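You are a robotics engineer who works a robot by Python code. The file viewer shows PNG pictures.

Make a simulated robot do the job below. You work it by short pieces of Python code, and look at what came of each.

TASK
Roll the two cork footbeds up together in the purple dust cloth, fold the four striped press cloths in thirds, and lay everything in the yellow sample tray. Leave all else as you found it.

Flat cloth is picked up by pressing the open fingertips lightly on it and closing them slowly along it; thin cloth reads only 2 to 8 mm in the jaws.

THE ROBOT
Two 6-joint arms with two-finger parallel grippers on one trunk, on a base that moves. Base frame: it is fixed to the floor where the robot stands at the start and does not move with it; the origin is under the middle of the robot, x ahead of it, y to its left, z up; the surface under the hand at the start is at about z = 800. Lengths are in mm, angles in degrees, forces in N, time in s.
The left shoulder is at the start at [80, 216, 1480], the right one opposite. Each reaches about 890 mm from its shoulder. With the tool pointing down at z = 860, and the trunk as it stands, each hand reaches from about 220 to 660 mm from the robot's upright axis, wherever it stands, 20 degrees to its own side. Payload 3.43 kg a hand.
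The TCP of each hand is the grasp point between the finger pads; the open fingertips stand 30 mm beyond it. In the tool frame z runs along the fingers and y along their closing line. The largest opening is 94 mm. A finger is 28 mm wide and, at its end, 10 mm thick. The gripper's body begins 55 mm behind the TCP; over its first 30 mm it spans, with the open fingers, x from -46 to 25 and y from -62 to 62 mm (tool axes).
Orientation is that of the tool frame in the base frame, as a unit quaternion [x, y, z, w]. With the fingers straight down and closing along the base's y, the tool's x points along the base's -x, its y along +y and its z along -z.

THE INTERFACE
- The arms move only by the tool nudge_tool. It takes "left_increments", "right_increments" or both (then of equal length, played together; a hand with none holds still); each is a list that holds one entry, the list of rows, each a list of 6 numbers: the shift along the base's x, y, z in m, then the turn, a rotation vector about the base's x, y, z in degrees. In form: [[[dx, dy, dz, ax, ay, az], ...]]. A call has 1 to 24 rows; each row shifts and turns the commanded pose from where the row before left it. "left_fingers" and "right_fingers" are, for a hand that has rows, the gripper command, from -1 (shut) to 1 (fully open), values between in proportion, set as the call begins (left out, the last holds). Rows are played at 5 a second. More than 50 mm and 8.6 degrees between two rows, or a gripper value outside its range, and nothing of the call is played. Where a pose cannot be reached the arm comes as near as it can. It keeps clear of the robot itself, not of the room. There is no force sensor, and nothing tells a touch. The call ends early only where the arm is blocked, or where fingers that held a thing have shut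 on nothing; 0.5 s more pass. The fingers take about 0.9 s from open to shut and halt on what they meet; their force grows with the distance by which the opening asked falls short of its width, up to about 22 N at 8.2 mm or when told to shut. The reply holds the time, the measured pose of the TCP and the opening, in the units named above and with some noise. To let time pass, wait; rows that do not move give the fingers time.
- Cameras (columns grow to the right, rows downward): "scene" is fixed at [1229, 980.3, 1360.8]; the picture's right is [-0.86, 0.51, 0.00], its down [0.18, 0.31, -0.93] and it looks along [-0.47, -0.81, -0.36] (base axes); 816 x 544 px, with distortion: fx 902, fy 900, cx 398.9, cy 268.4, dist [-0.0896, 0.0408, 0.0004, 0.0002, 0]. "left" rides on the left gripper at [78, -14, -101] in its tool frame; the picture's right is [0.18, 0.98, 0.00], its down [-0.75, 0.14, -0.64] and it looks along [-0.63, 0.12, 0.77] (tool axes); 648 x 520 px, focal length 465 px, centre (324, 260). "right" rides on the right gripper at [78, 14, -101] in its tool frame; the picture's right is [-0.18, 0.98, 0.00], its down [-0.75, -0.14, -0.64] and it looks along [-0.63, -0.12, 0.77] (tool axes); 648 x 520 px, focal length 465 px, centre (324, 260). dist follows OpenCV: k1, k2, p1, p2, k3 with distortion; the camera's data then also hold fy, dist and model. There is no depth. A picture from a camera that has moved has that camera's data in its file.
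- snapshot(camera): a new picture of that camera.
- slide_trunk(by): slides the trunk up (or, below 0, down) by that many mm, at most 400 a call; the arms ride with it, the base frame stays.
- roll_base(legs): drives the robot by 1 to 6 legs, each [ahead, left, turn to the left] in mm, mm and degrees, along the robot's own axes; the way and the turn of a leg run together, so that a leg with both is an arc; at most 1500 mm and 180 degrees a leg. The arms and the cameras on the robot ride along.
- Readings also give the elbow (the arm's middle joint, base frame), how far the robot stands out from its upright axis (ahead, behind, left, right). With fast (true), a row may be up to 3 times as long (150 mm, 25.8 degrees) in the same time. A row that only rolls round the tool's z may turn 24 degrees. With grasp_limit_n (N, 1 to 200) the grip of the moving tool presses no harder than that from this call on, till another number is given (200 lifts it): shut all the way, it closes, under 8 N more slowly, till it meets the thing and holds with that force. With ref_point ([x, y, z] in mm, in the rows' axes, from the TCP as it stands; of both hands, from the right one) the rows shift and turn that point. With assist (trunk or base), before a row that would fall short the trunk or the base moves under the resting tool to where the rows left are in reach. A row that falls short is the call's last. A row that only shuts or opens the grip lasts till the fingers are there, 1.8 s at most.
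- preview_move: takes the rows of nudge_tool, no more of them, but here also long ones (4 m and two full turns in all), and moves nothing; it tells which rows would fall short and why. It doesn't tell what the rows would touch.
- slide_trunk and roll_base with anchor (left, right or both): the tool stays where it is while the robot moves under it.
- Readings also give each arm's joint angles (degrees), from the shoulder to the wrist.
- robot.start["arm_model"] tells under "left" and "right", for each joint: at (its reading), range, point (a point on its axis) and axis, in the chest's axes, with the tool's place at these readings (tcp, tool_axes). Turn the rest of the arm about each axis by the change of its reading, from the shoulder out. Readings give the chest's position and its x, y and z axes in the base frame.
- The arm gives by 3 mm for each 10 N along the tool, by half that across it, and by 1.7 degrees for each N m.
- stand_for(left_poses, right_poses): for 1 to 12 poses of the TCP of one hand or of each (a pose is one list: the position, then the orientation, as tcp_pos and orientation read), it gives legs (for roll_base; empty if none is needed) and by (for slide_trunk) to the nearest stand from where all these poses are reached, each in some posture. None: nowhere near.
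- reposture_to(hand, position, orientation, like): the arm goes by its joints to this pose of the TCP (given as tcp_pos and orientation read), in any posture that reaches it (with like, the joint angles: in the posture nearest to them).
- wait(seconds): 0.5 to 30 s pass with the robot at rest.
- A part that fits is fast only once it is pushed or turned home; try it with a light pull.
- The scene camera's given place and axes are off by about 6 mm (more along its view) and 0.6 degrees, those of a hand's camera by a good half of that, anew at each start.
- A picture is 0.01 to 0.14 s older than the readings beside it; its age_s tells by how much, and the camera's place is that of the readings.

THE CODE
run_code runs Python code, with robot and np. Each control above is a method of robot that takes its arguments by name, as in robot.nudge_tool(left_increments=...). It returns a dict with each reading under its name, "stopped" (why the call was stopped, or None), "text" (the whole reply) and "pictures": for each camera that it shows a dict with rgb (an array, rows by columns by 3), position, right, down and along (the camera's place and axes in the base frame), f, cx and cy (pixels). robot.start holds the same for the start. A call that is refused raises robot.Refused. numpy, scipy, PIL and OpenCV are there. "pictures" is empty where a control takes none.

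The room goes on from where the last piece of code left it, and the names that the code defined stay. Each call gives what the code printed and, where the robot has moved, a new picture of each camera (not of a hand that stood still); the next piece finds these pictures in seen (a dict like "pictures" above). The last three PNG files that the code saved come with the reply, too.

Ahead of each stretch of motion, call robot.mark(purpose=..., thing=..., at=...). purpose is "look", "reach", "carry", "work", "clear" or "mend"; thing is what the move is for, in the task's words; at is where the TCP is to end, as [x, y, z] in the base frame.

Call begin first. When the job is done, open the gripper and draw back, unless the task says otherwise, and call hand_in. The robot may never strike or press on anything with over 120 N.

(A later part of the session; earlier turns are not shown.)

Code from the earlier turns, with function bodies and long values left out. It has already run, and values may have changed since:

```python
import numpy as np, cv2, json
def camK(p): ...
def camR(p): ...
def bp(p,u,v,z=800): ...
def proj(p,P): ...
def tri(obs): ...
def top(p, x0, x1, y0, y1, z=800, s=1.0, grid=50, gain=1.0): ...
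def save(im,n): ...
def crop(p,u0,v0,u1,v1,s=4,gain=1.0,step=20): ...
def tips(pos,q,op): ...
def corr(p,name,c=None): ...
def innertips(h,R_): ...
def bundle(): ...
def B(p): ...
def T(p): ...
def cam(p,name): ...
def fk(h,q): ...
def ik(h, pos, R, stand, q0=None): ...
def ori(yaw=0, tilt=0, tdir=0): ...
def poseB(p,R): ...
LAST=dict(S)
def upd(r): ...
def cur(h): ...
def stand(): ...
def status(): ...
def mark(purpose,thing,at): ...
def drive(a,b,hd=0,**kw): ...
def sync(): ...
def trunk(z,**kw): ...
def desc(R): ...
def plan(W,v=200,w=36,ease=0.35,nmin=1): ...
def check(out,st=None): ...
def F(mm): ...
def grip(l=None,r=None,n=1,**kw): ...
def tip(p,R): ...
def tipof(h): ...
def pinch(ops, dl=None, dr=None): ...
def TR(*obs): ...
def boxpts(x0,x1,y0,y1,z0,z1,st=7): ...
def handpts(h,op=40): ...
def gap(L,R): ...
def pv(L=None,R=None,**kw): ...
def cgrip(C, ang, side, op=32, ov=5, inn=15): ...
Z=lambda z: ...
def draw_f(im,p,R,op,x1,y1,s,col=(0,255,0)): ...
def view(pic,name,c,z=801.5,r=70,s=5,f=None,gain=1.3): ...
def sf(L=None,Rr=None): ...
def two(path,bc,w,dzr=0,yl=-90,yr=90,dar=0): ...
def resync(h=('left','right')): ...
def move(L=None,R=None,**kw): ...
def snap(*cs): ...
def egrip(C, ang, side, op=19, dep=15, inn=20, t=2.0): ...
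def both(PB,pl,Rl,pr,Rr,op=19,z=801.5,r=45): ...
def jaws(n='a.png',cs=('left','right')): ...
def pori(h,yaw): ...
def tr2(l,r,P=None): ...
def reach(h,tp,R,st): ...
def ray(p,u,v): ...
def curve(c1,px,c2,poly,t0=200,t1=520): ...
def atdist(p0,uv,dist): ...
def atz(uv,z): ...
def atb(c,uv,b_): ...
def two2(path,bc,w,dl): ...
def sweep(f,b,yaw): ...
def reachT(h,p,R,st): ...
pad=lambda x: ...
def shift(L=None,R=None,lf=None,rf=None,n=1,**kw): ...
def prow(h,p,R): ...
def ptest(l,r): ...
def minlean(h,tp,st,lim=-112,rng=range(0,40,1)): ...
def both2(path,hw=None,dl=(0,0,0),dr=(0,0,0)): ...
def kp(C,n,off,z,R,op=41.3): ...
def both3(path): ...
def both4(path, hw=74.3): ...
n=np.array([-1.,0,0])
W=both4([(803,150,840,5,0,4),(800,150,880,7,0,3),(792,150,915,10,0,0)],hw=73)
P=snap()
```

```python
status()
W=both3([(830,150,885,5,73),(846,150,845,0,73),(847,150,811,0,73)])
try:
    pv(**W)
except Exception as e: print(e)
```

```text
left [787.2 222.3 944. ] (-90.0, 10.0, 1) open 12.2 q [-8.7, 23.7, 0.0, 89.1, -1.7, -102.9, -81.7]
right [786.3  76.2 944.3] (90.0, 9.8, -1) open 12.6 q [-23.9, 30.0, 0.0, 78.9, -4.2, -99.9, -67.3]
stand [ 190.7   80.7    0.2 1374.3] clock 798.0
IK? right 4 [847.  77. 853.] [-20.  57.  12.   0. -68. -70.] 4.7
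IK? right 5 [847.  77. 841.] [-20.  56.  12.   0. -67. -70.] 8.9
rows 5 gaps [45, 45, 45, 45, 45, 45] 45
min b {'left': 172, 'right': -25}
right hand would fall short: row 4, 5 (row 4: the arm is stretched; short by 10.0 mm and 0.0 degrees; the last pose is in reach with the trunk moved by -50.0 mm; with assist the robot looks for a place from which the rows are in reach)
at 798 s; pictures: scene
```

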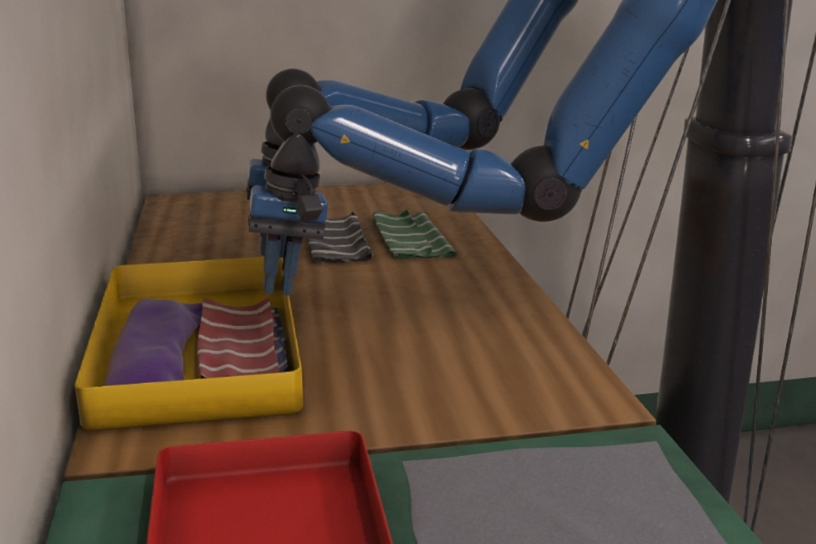

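```python
mark('work','red press cloth',(847,150,841))
W=both3([(846,150,897,0,73)])
move(**W,v=120,lf=F(75),rf=F(75))
trunk(1320)
W=both3([(847,150,822,0,73)])
move(**W,v=40)
W=both3([(847,150,810.5,0,73)])
move(**W,v=25,lf=F(82),rf=F(82))
P=snap()
save(crop(P['scene'],130,240,340,430,s=5,gain=1.3),'s.png')
```

```text
left at [846.4 222.6 926.8] err [ 0.4 -0.4 -0.2] (-89.9, 0.2, 145) open 74.9
right at [845.6  76.2 926.9] err [-0.4 -0.8 -0.1] (90.0, 0.3, -152) open 75.2
left at [847.1 223.  851.9] err [ 0.1  0.  -0.1] (-89.9, 0.1, 145) open 74.9
right at [847.7  77.3 851.9] err [ 0.7  0.3 -0.1] (90.0, 0.3, -152) open 75.2
left at [847.2 222.5 840.6] err [ 0.2 -0.5  0.1] (-89.9, 0.0, 0) open 81.7
right at [847.5  77.3 841. ] err [0.5 0.3 0.5] (90.0, 0.3, -152) open 82.4
at 804 s; pictures: scene, right, left, s.png
```

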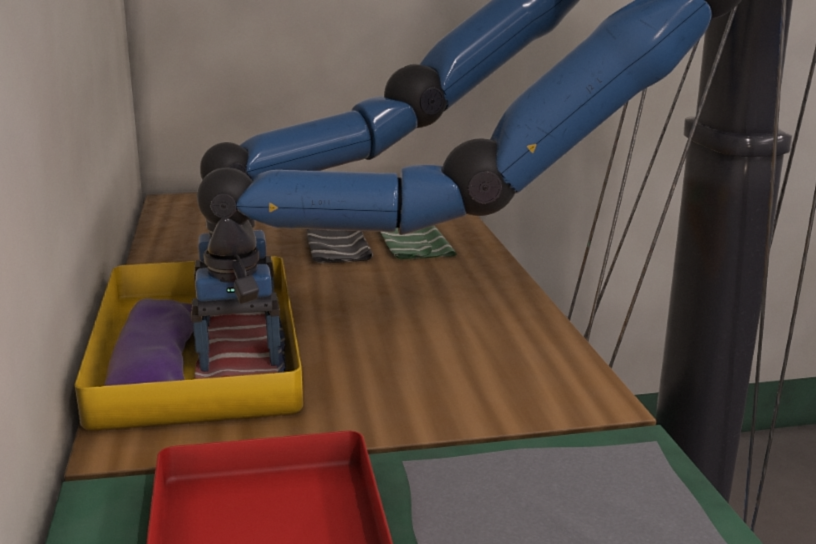

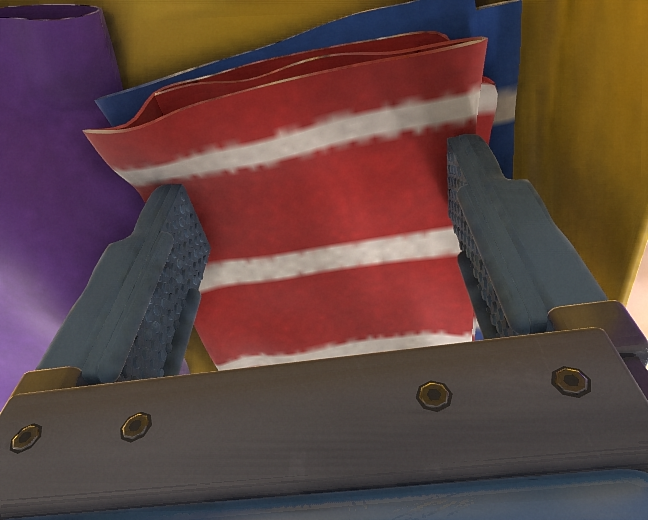

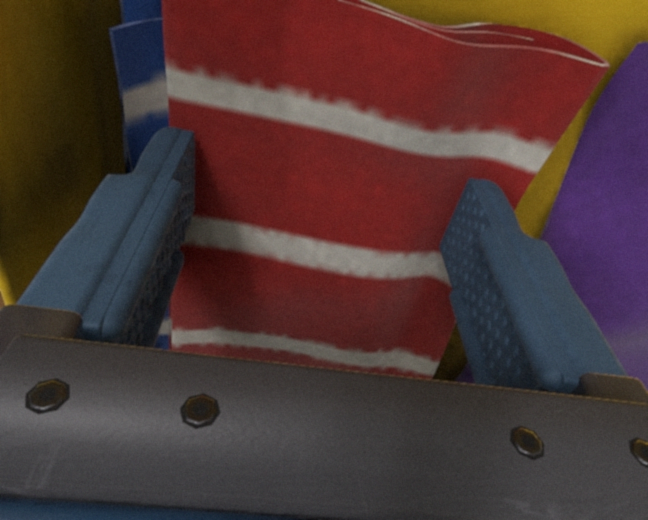

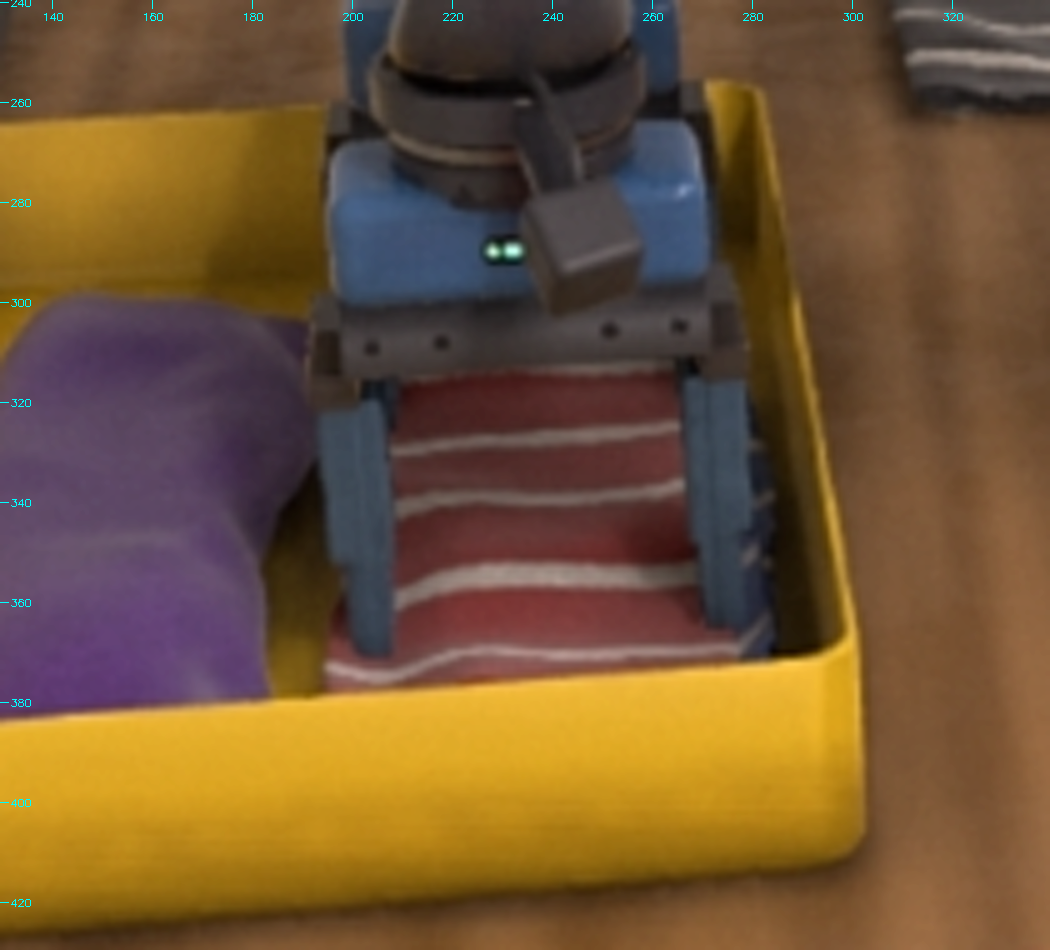

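```python
mark('clear','red press cloth',(847,150,990))
trunk(1470)
P=snap()
save(crop(P['scene'],130,240,340,430,s=5,gain=1.3),'s.png')
```

```text
at 806 s; pictures: scene, right, left, s.png
```

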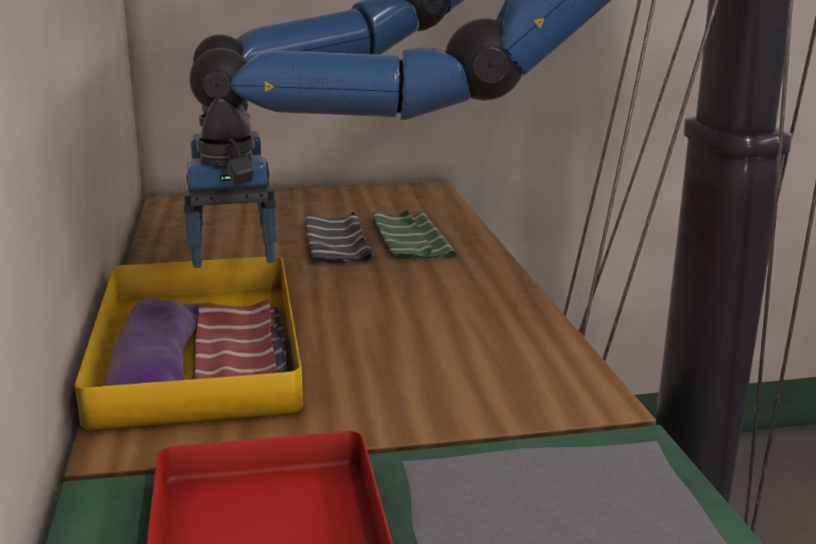

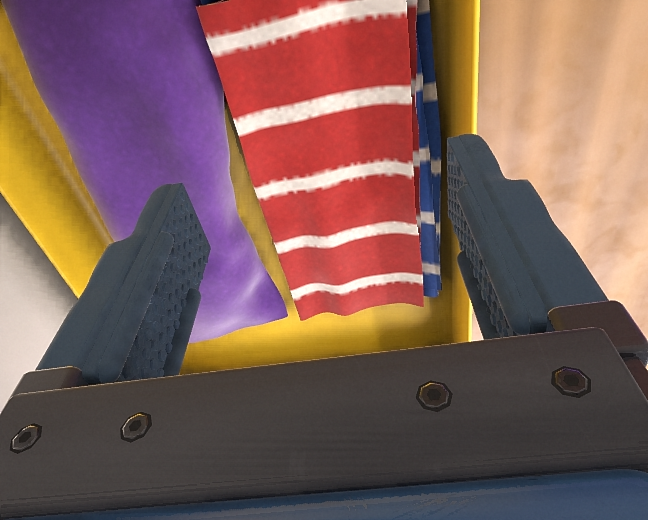

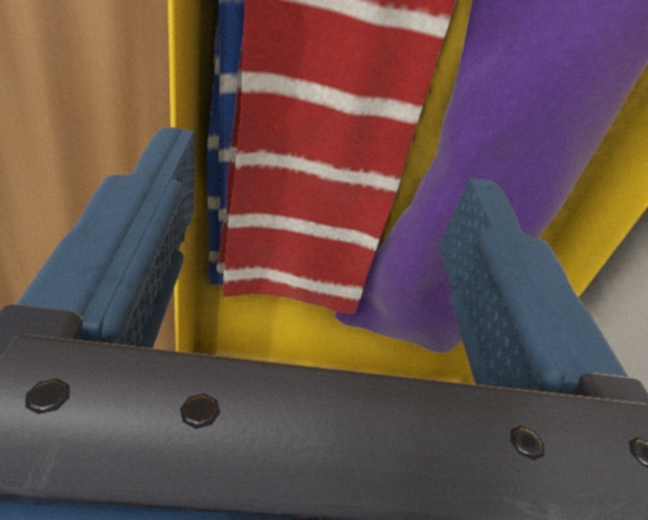

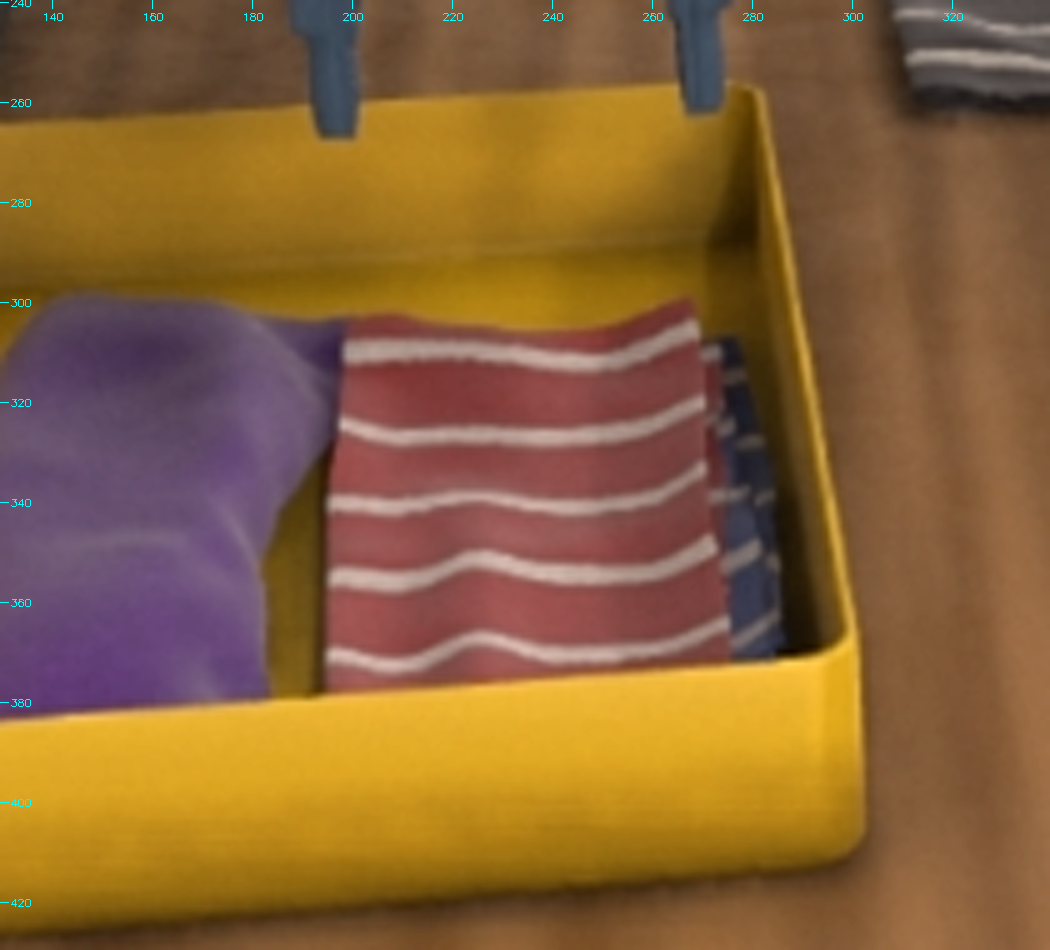

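```python
mark('reach','black striped press cloth',(685,-302,832))
r=drive(190,-296,0); print(r['stopped'], np.round(stand(),1))
W=both3([(780,-262,935,0,72),(690,-302,885,0,71)])
pv(**W)
move(**W,v=200,lf=F(34),rf=F(34))
P=snap()
save(crop(P['scene'],280,170,480,290,s=6,gain=1.5),'s.png')
```

```text
None [ 188.5 -299.1   -0.1 1469.1]
rows 7 gaps [45, 45, 44, 44, 43, 42, 42, 42] 42
min b {'left': -281, 'right': -475}
every row is in reach
left at [ 689.7 -232.7  915.3] err [-0.3 -1.7  0.3] (-90.0, 0.2, -170) open 33.8
right at [ 689.9 -374.9  915. ] err [-0.1 -1.9 -0. ] (89.8, 0.2, -170) open 34.6
at 811 s; pictures: scene, right, left, s.png
```

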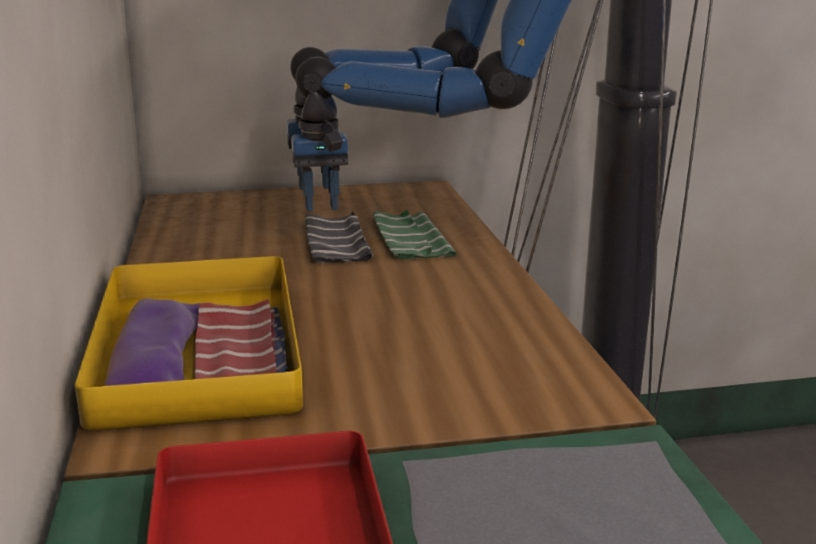

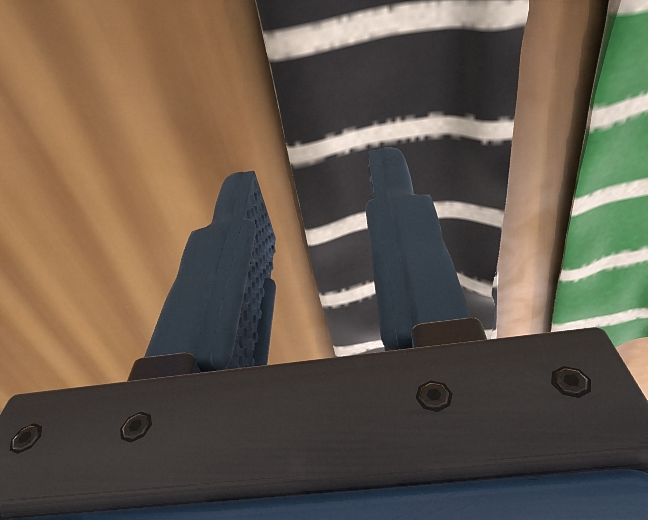

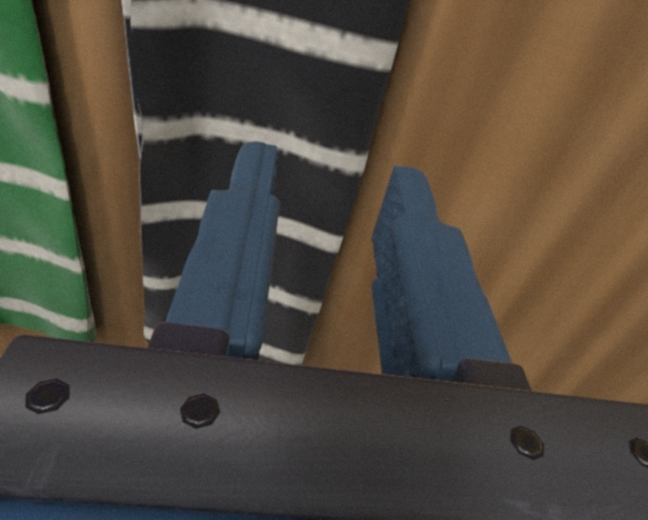

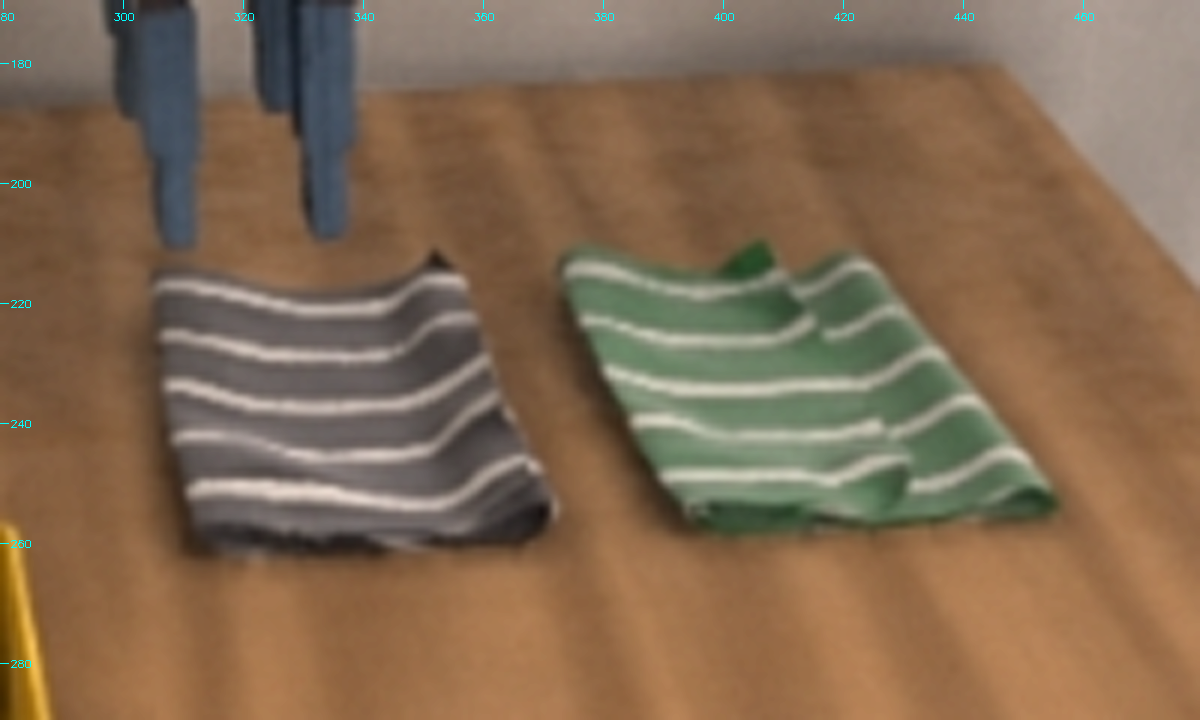

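```python
for nm,o in [('far s1',((P,'scene',305.5,217),(P,'right',266,47))),('far s2',((P,'scene',306.5,225.5),(P,'right',289,157))),('far s3',((P,'scene',307,233.5),(P,'right',307,238))),('far s3',((P,'left',321,308),(P,'right',289,157))),('far s4',((P,'left',365,163),(P,'right',321,300))),('far s5',((P,'scene',311,251.5),(P,'left',394,57))),('far s4',((P,'scene',308.5,242.5),(P,'left',365,163))),
             ('near s1',((P,'scene',357,217),(P,'right',527,13))),('near s2',((P,'scene',358.5,222.5),(P,'right',513,132))),('near s5',((P,'scene',367,246.5),(P,'left',131,13))),('near s4',((P,'scene',362.5,236),(P,'left',141,130)))]:
    print(nm,end=' '); TR(*o)
save(crop(P['scene'],300,235,380,270,s=14,gain=2.2,step=10),'s.png')
im=np.hstack([top(cam(P['left'],'left'),560,760,-440,-160,z=808,s=2.5,grid=20,gain=1.8),top(cam(P['right'],'right'),560,760,-440,-160,z=808,s=2.5,grid=20,gain=1.5)])
save(im,'t.png')
```

```text
far s1 [ 705.5 -406.   816.3] [array([-0.4, -0. ]), array([ 2. , -0.2])]
far s2 [ 707.9 -356.3  814.4] [array([-0.5, -0. ]), array([ 2. , -0.2])]
far s3 [ 710.3 -307.7  814. ] [array([-0.1, -0. ]), array([ 0.4, -0.1])]
far s3 [ 709.4 -355.8  813.4] [array([-0.7, -0.2]), array([-0.9,  0.2])]
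far s4 [ 712.9 -257.4  811.1] [array([-0.9, -0.2]), array([-0.7,  0.2])]
far s5 [ 712.2 -207.6  813. ] [array([-0.5, -0.1]), array([-2.2, -1. ])]
far s4 [ 712.2 -255.9  813.7] [array([-0.3, -0.1]), array([-1.2, -0.6])]
near s1 [ 602.4 -398.3  812.1] [array([-0.4,  0.2]), array([ 2.5, -0.2])]
near s2 [ 605.7 -350.4  815.9] [array([-0.3,  0.1]), array([ 1.7, -0. ])]
near s5 [ 609.3 -210.3  814.5] [array([-0.3,  0.1]), array([-1.6, -0.2])]
near s4 [ 611.4 -255.4  819.8] [array([-0.4,  0.2]), array([-2.2, -0.1])]
at 811 s; pictures: s.png, t.png
```

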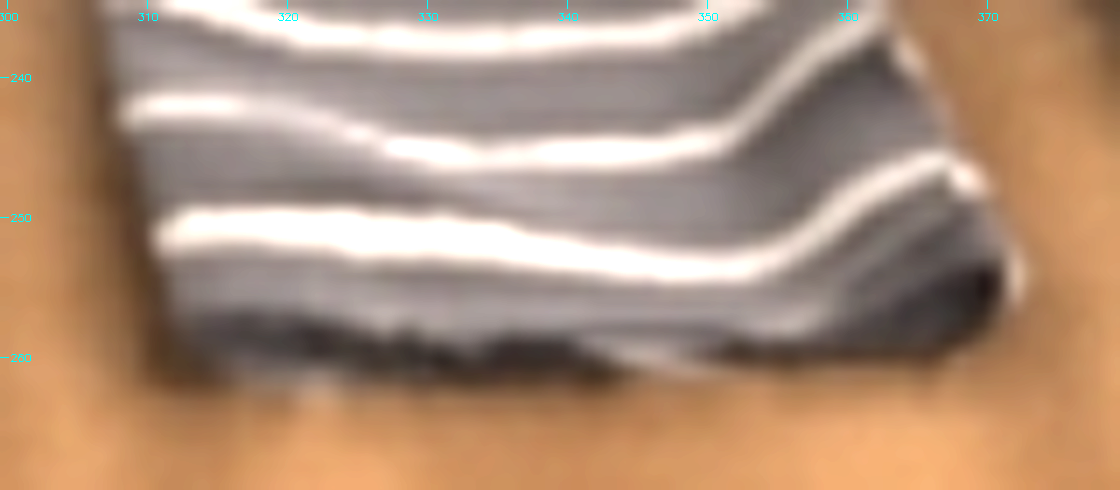

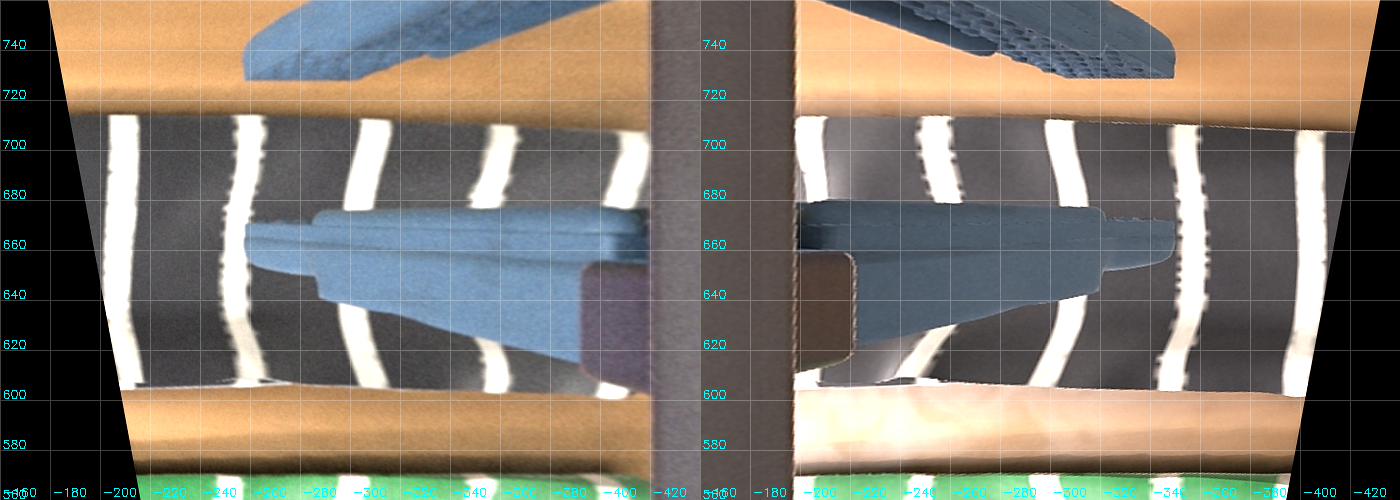

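```python
RL=ori(-92,5,178); RR=ori(88,5,178)
W=dict(L=[tip((710,-231.5,824),RL)],R=[tip((705,-372.5,824),RR)])
pv(**W)
move(**W,v=90,lf=F(25),rf=F(25))
P=snap()
save(crop(P['right'],140,0,560,260,s=3,gain=1.6),'r.png')
save(crop(P['left'],100,0,520,260,s=3,gain=2.2),'l.png')
```

```text
rows 4 gaps [42, 41, 41, 41, 41] 41
min b {'left': -283, 'right': -475}
every row is in reach
left at [ 712.1 -233.4  854.2] err [-0.6 -1.8  0.3] (-91.7, 4.9, 174) open 24.8
right at [ 707.4 -375.1  853.6] err [-0.2 -2.5 -0.3] (88.3, 5.2, 176) open 25.6
at 813 s; pictures: scene, right, left, r.png, l.png
```

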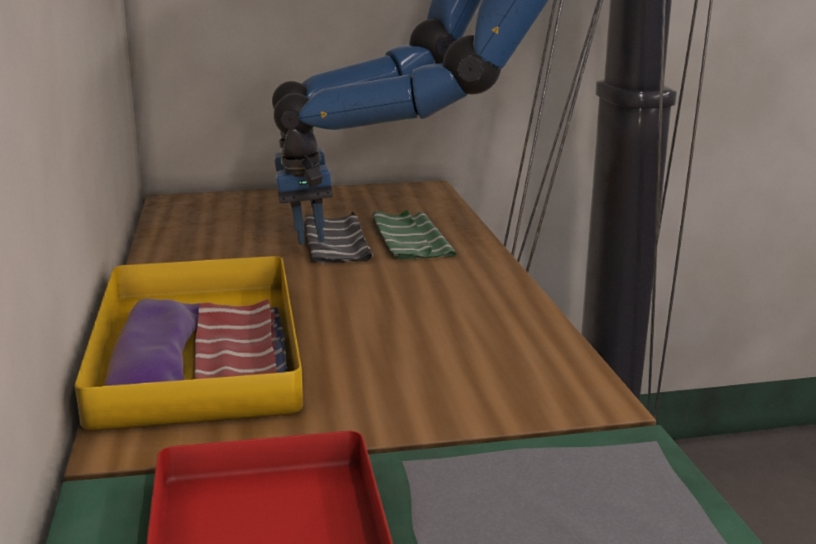

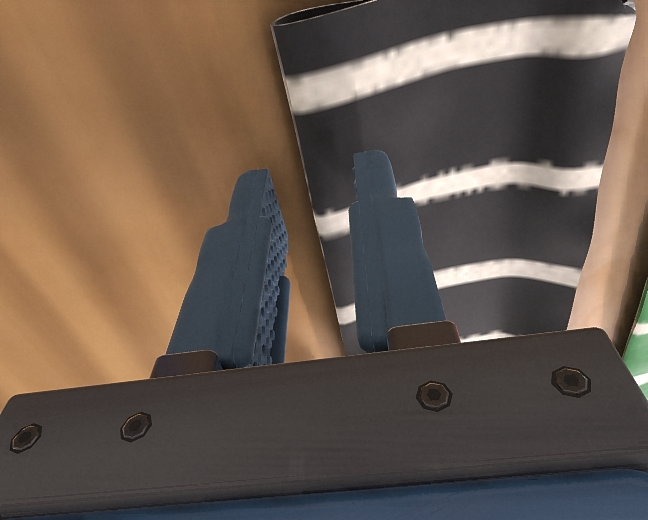

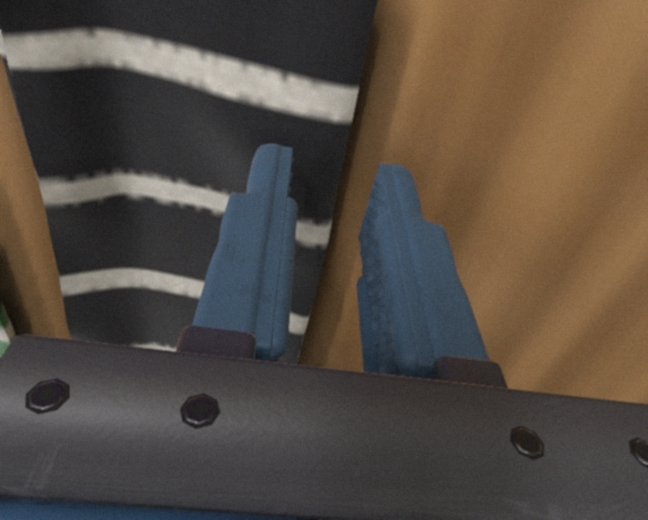

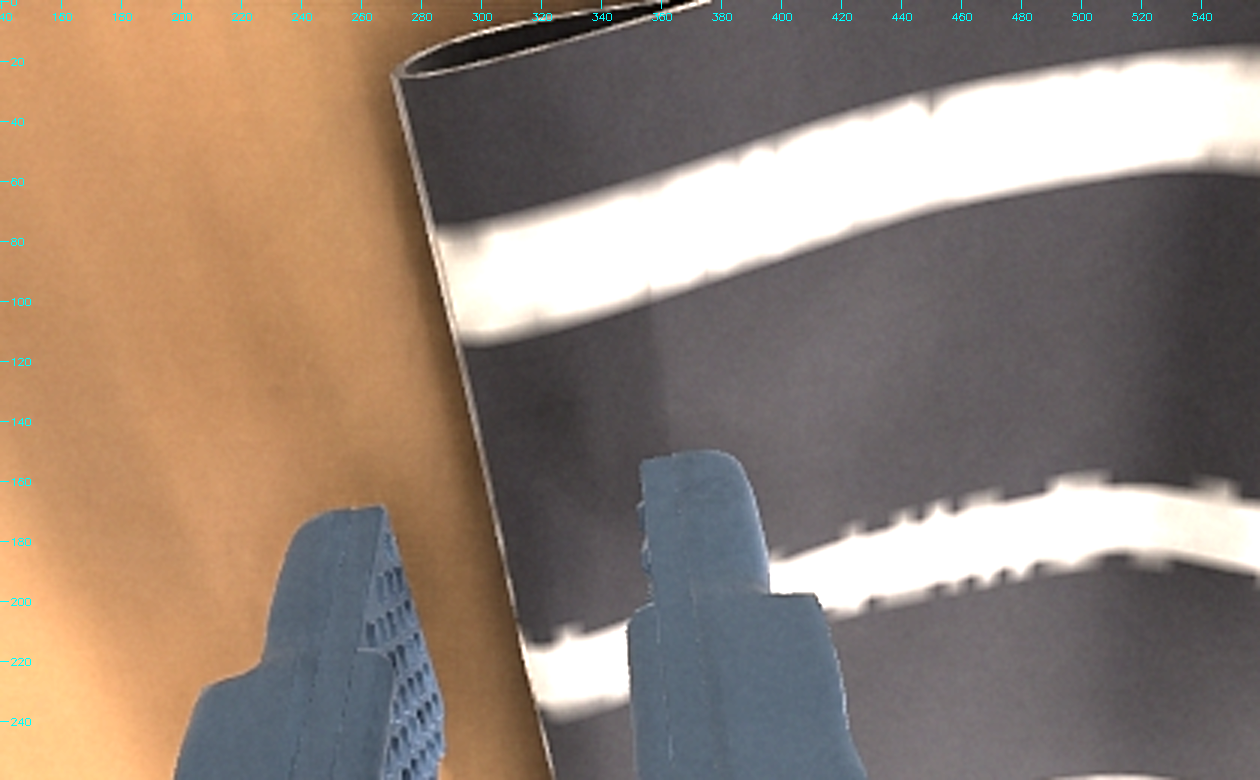

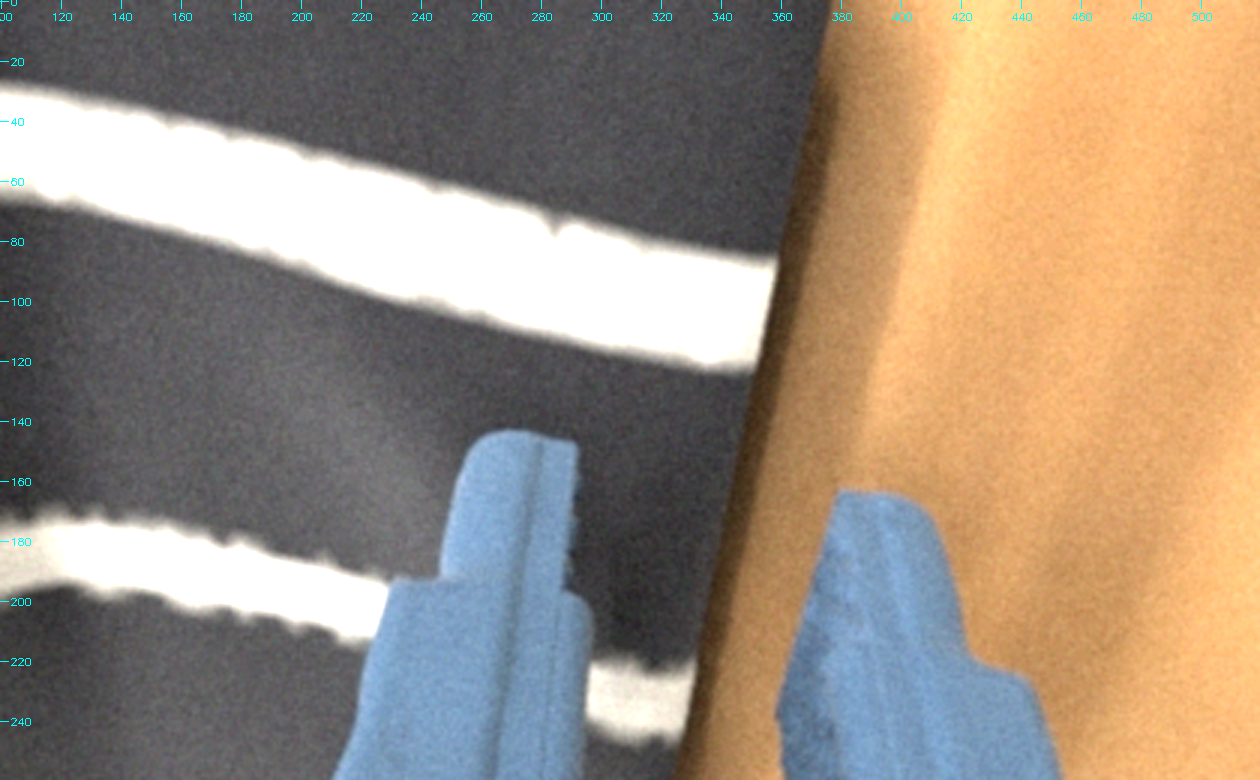

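```python
cl=cam(P['left'],'left'); cr=cam(P['right'],'right')
TR((P,'scene',305.5,217),(P,'right',289,95))
TR((P,'left',330,233),(P,'scene',308.5,242.5))
TR((P,'left',355,105),(P,'scene',311,251.5))
TR((P,'left',330,233),(P,'right',339,315)); 
for z in (810,814):
    print(z,[bp(cr,u,v,z).round(1).tolist() for u,v in [(271,25),(284,76),(294,113),(314,214),(320,238)]])
    print(z,[bp(cl,u,v,z).round(1).tolist() for u,v in [(376,0),(359,86),(352,123),(332,219),(328,246)]])
RL=ori(-92,12,178); RR=ori(88,12,178)
for h,Rm,b in(('left',RL,-231.5),('right',RR,-372.5)):
    print(h,reachT(h,*tip((700,b,805),Rm),stand())[:2])
```

```text
[ 705.4 -406.9  815.9] [array([-0.4,  0. ]), array([ 2.6, -0.5])]
[ 712.6 -254.6  814.1] [array([-2.3, -0.8]), array([-0.5, -0. ])]
[ 712.3 -207.6  812.8] [array([-3.2, -1. ]), array([-0.6, -0. ])]
[ 713.9 -277.   782.8] [array([-2.2, -0.5]), array([-1.9,  0.5])]
810 [[706.3, -425.0, 810.0], [706.5, -410.7, 810.0], [706.5, -399.0, 810.0], [709.0, -360.3, 810.0], [709.3, -349.0, 810.0]]
810 [[713.4, -180.0, 810.0], [713.5, -203.0, 810.0], [713.6, -214.6, 810.0], [713.4, -251.4, 810.0], [713.9, -263.8, 810.0]]
814 [[706.1, -425.8, 814.0], [706.3, -411.9, 814.0], [706.3, -400.5, 814.0], [708.7, -363.0, 814.0], [709.0, -352.0, 814.0]]
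814 [[713.2, -179.3, 814.0], [713.3, -201.7, 814.0], [713.4, -212.9, 814.0], [713.2, -248.7, 814.0], [713.7, -260.8, 814.0]]
left (0.0, [-17, 30, 40, 3, -82, -76])
right (0.0, [-17, 30, 40, 4, -82, -72])
at 813 s; pictures: none, as the robot has not moved
```

```python
W=dict(L=[tip((704.5,-231,814),RL),tip((702.8,-231,805.1),RL)],R=[tip((699.3,-372,814),RR),tip((697.5,-372,805.1),RR)])
move(**W,v=35,w=20,lf=F(30),rf=F(30))
P=snap()
save(crop(P['right'],140,0,560,260,s=3,gain=1.6),'r.png')
save(crop(P['left'],100,0,520,260,s=3,gain=2.2),'l.png')
```

```text
left at [ 708.7 -233.1  835.2] err [-0.4 -1.9  0.8] (-92.2, 11.7, 178) open 29.9
right at [ 703.7 -373.9  834.5] err [-0.1 -1.7  0.1] (88.3, 11.9, 177) open 29.2
at 814 s; pictures: scene, right, left, r.png, l.png
```

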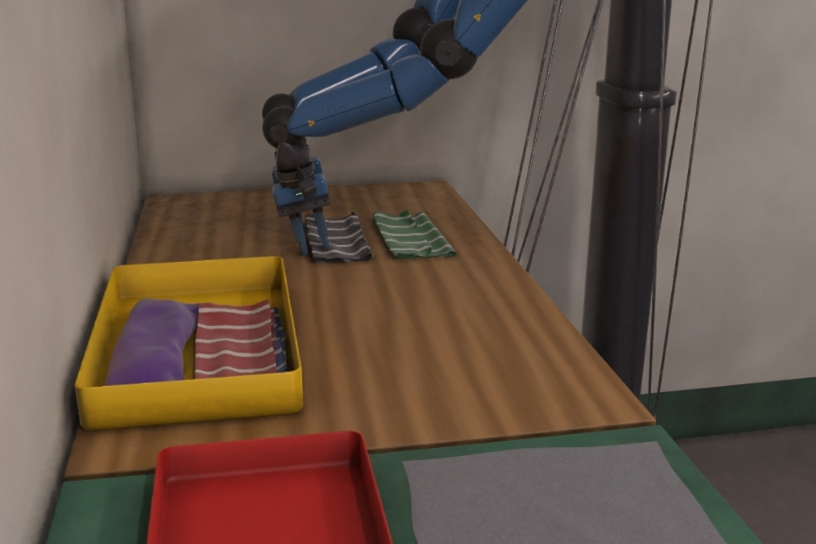

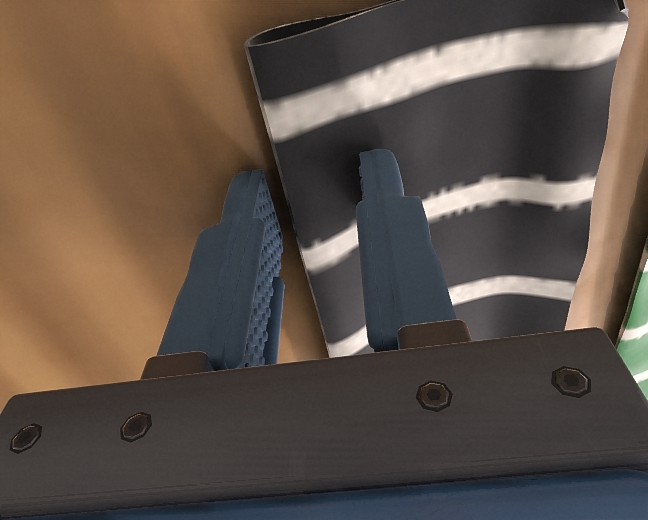

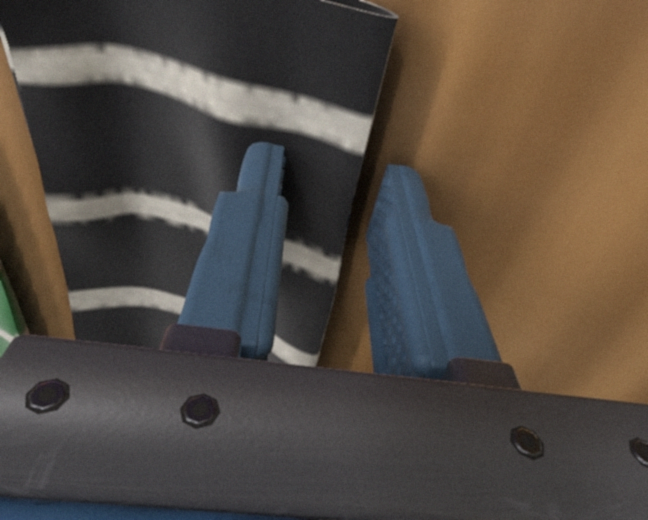

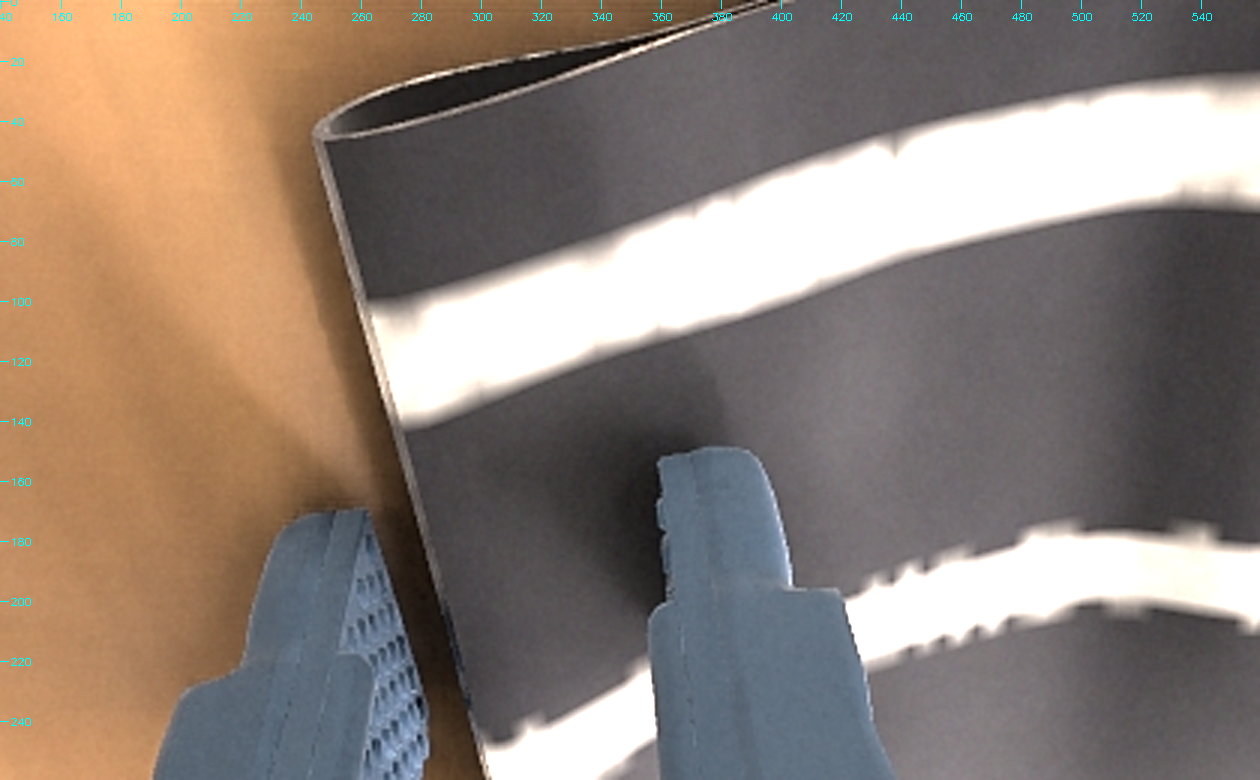

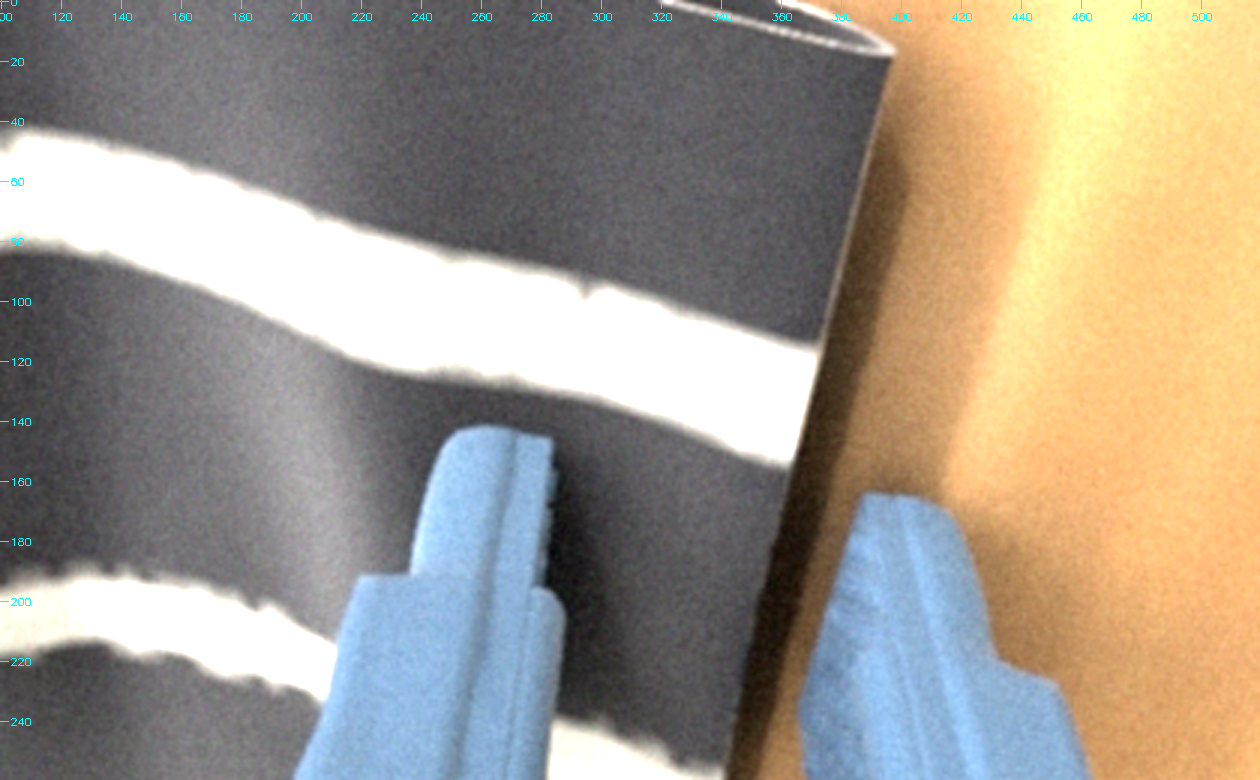

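```python
TR((P,'scene',305.5,217.5),(P,'right',268,122)); TR((P,'left',369,135),(P,'scene',311,252))
nL=RL[:,1]*np.sign(RL[0,1]); nR=RR[:,1]*np.sign(RR[0,1]); print(nL,nR)
pinch([30,22,15],-nL,-nR)
P=snap()
save(crop(P['right'],140,0,560,260,s=3,gain=1.6),'r.png')
save(crop(P['left'],100,0,520,260,s=3,gain=2.2),'l.png')
```

```text
[ 705.5 -406.6  814.9] [array([-0.4,  0. ]), array([ 2.9, -0.6])]
[ 711.5 -208.3  811.5] [array([-1. , -0.3]), array([-0.2,  0. ])]
[ 0.97755174 -0.03413686 -0.20791169] [ 0.97755174 -0.03413686 -0.20791169]
open 22.0 22.3; open 14.0 14.4;
at 816 s; pictures: scene, right, left, r.png, l.png
```

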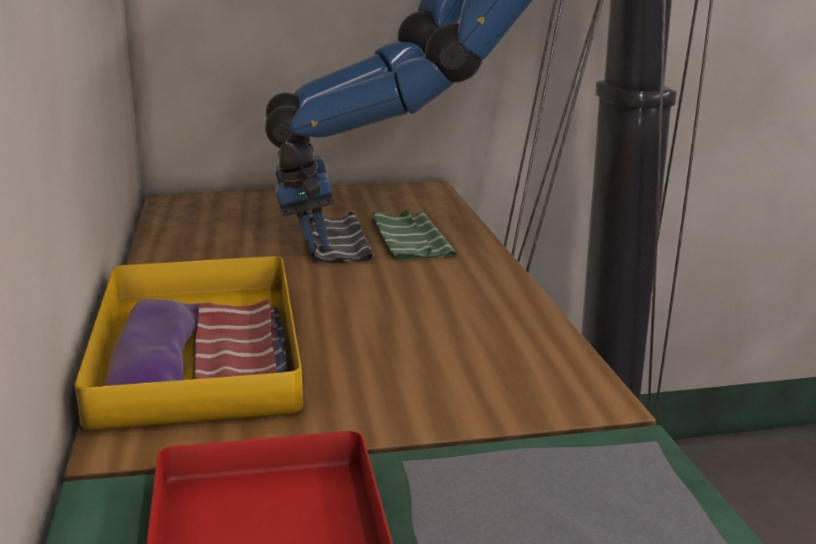

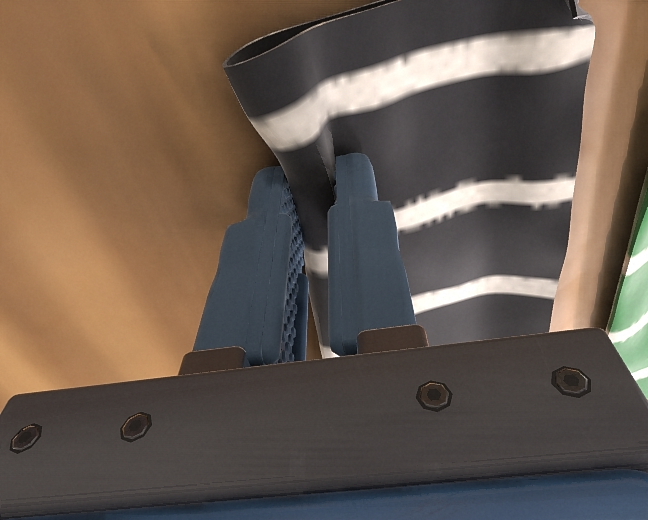

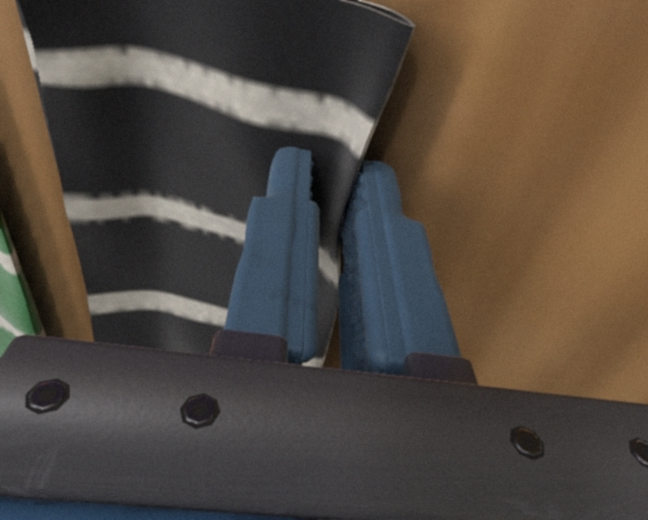

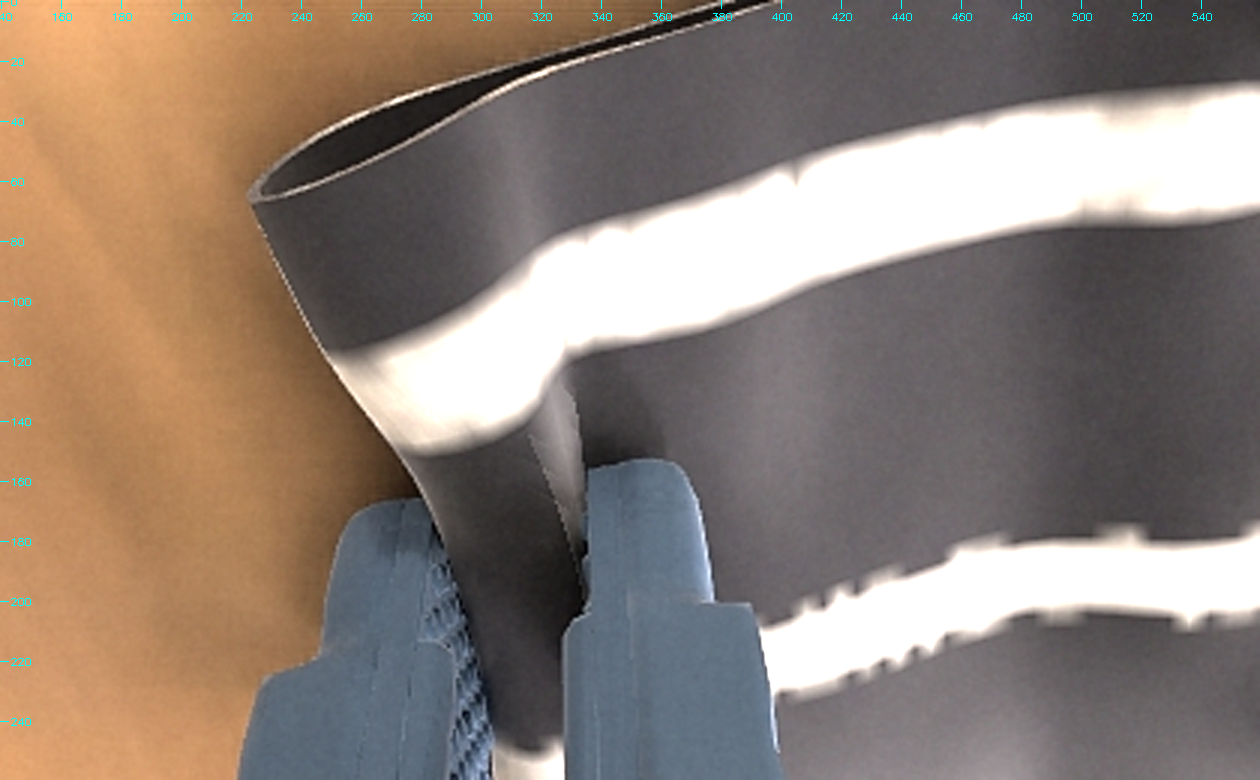

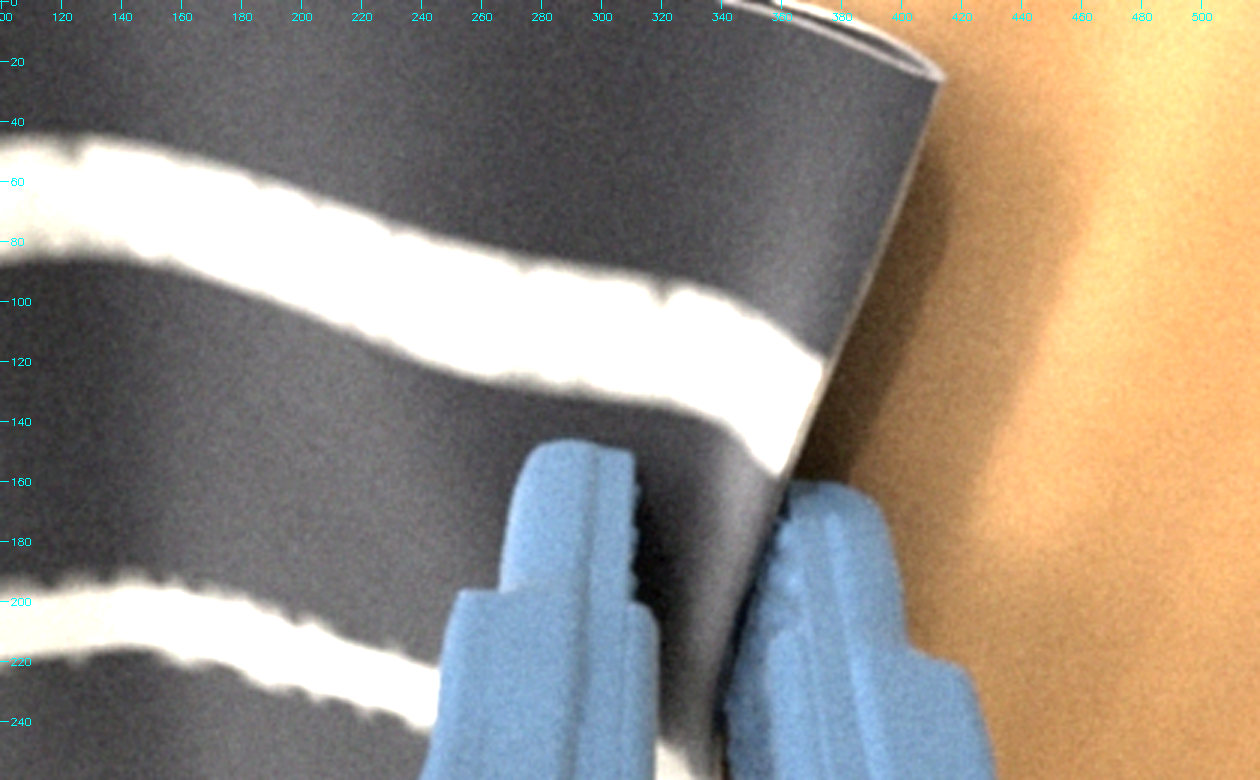

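```python
shift(L=-nL*3.5+np.array([0,0,1.5]),R=nR*3.5+np.array([0,0,2.]),lf=F(8),rf=F(22),n=2)
print(LAST['left_opening'],LAST['right_opening'])
shift(L=-nL*3+np.array([0,0,1.]),lf=-1,n=3)
status()
P=snap()
save(crop(P['right'],140,0,560,260,s=3,gain=1.6),'r.png')
save(crop(P['left'],100,0,520,260,s=3,gain=2.2),'l.png')
```

```text
7.9 22.3
left [ 695.5 -232.3  840.8] (-92.2, 11.9, 178) open 2.5 q [-17.3, 26.5, 0.0, 48.1, 3.1, -86.1, -75.3]
right [ 699.6 -374.2  837.2] (88.3, 11.9, 177) open 22.3 q [-16.8, 28.0, 0.0, 45.0, 4.0, -84.3, -72.5]
stand [ 188.3 -302.2   -0.1 1469.1] clock 818.2
at 818 s; pictures: scene, right, left, r.png, l.png
```

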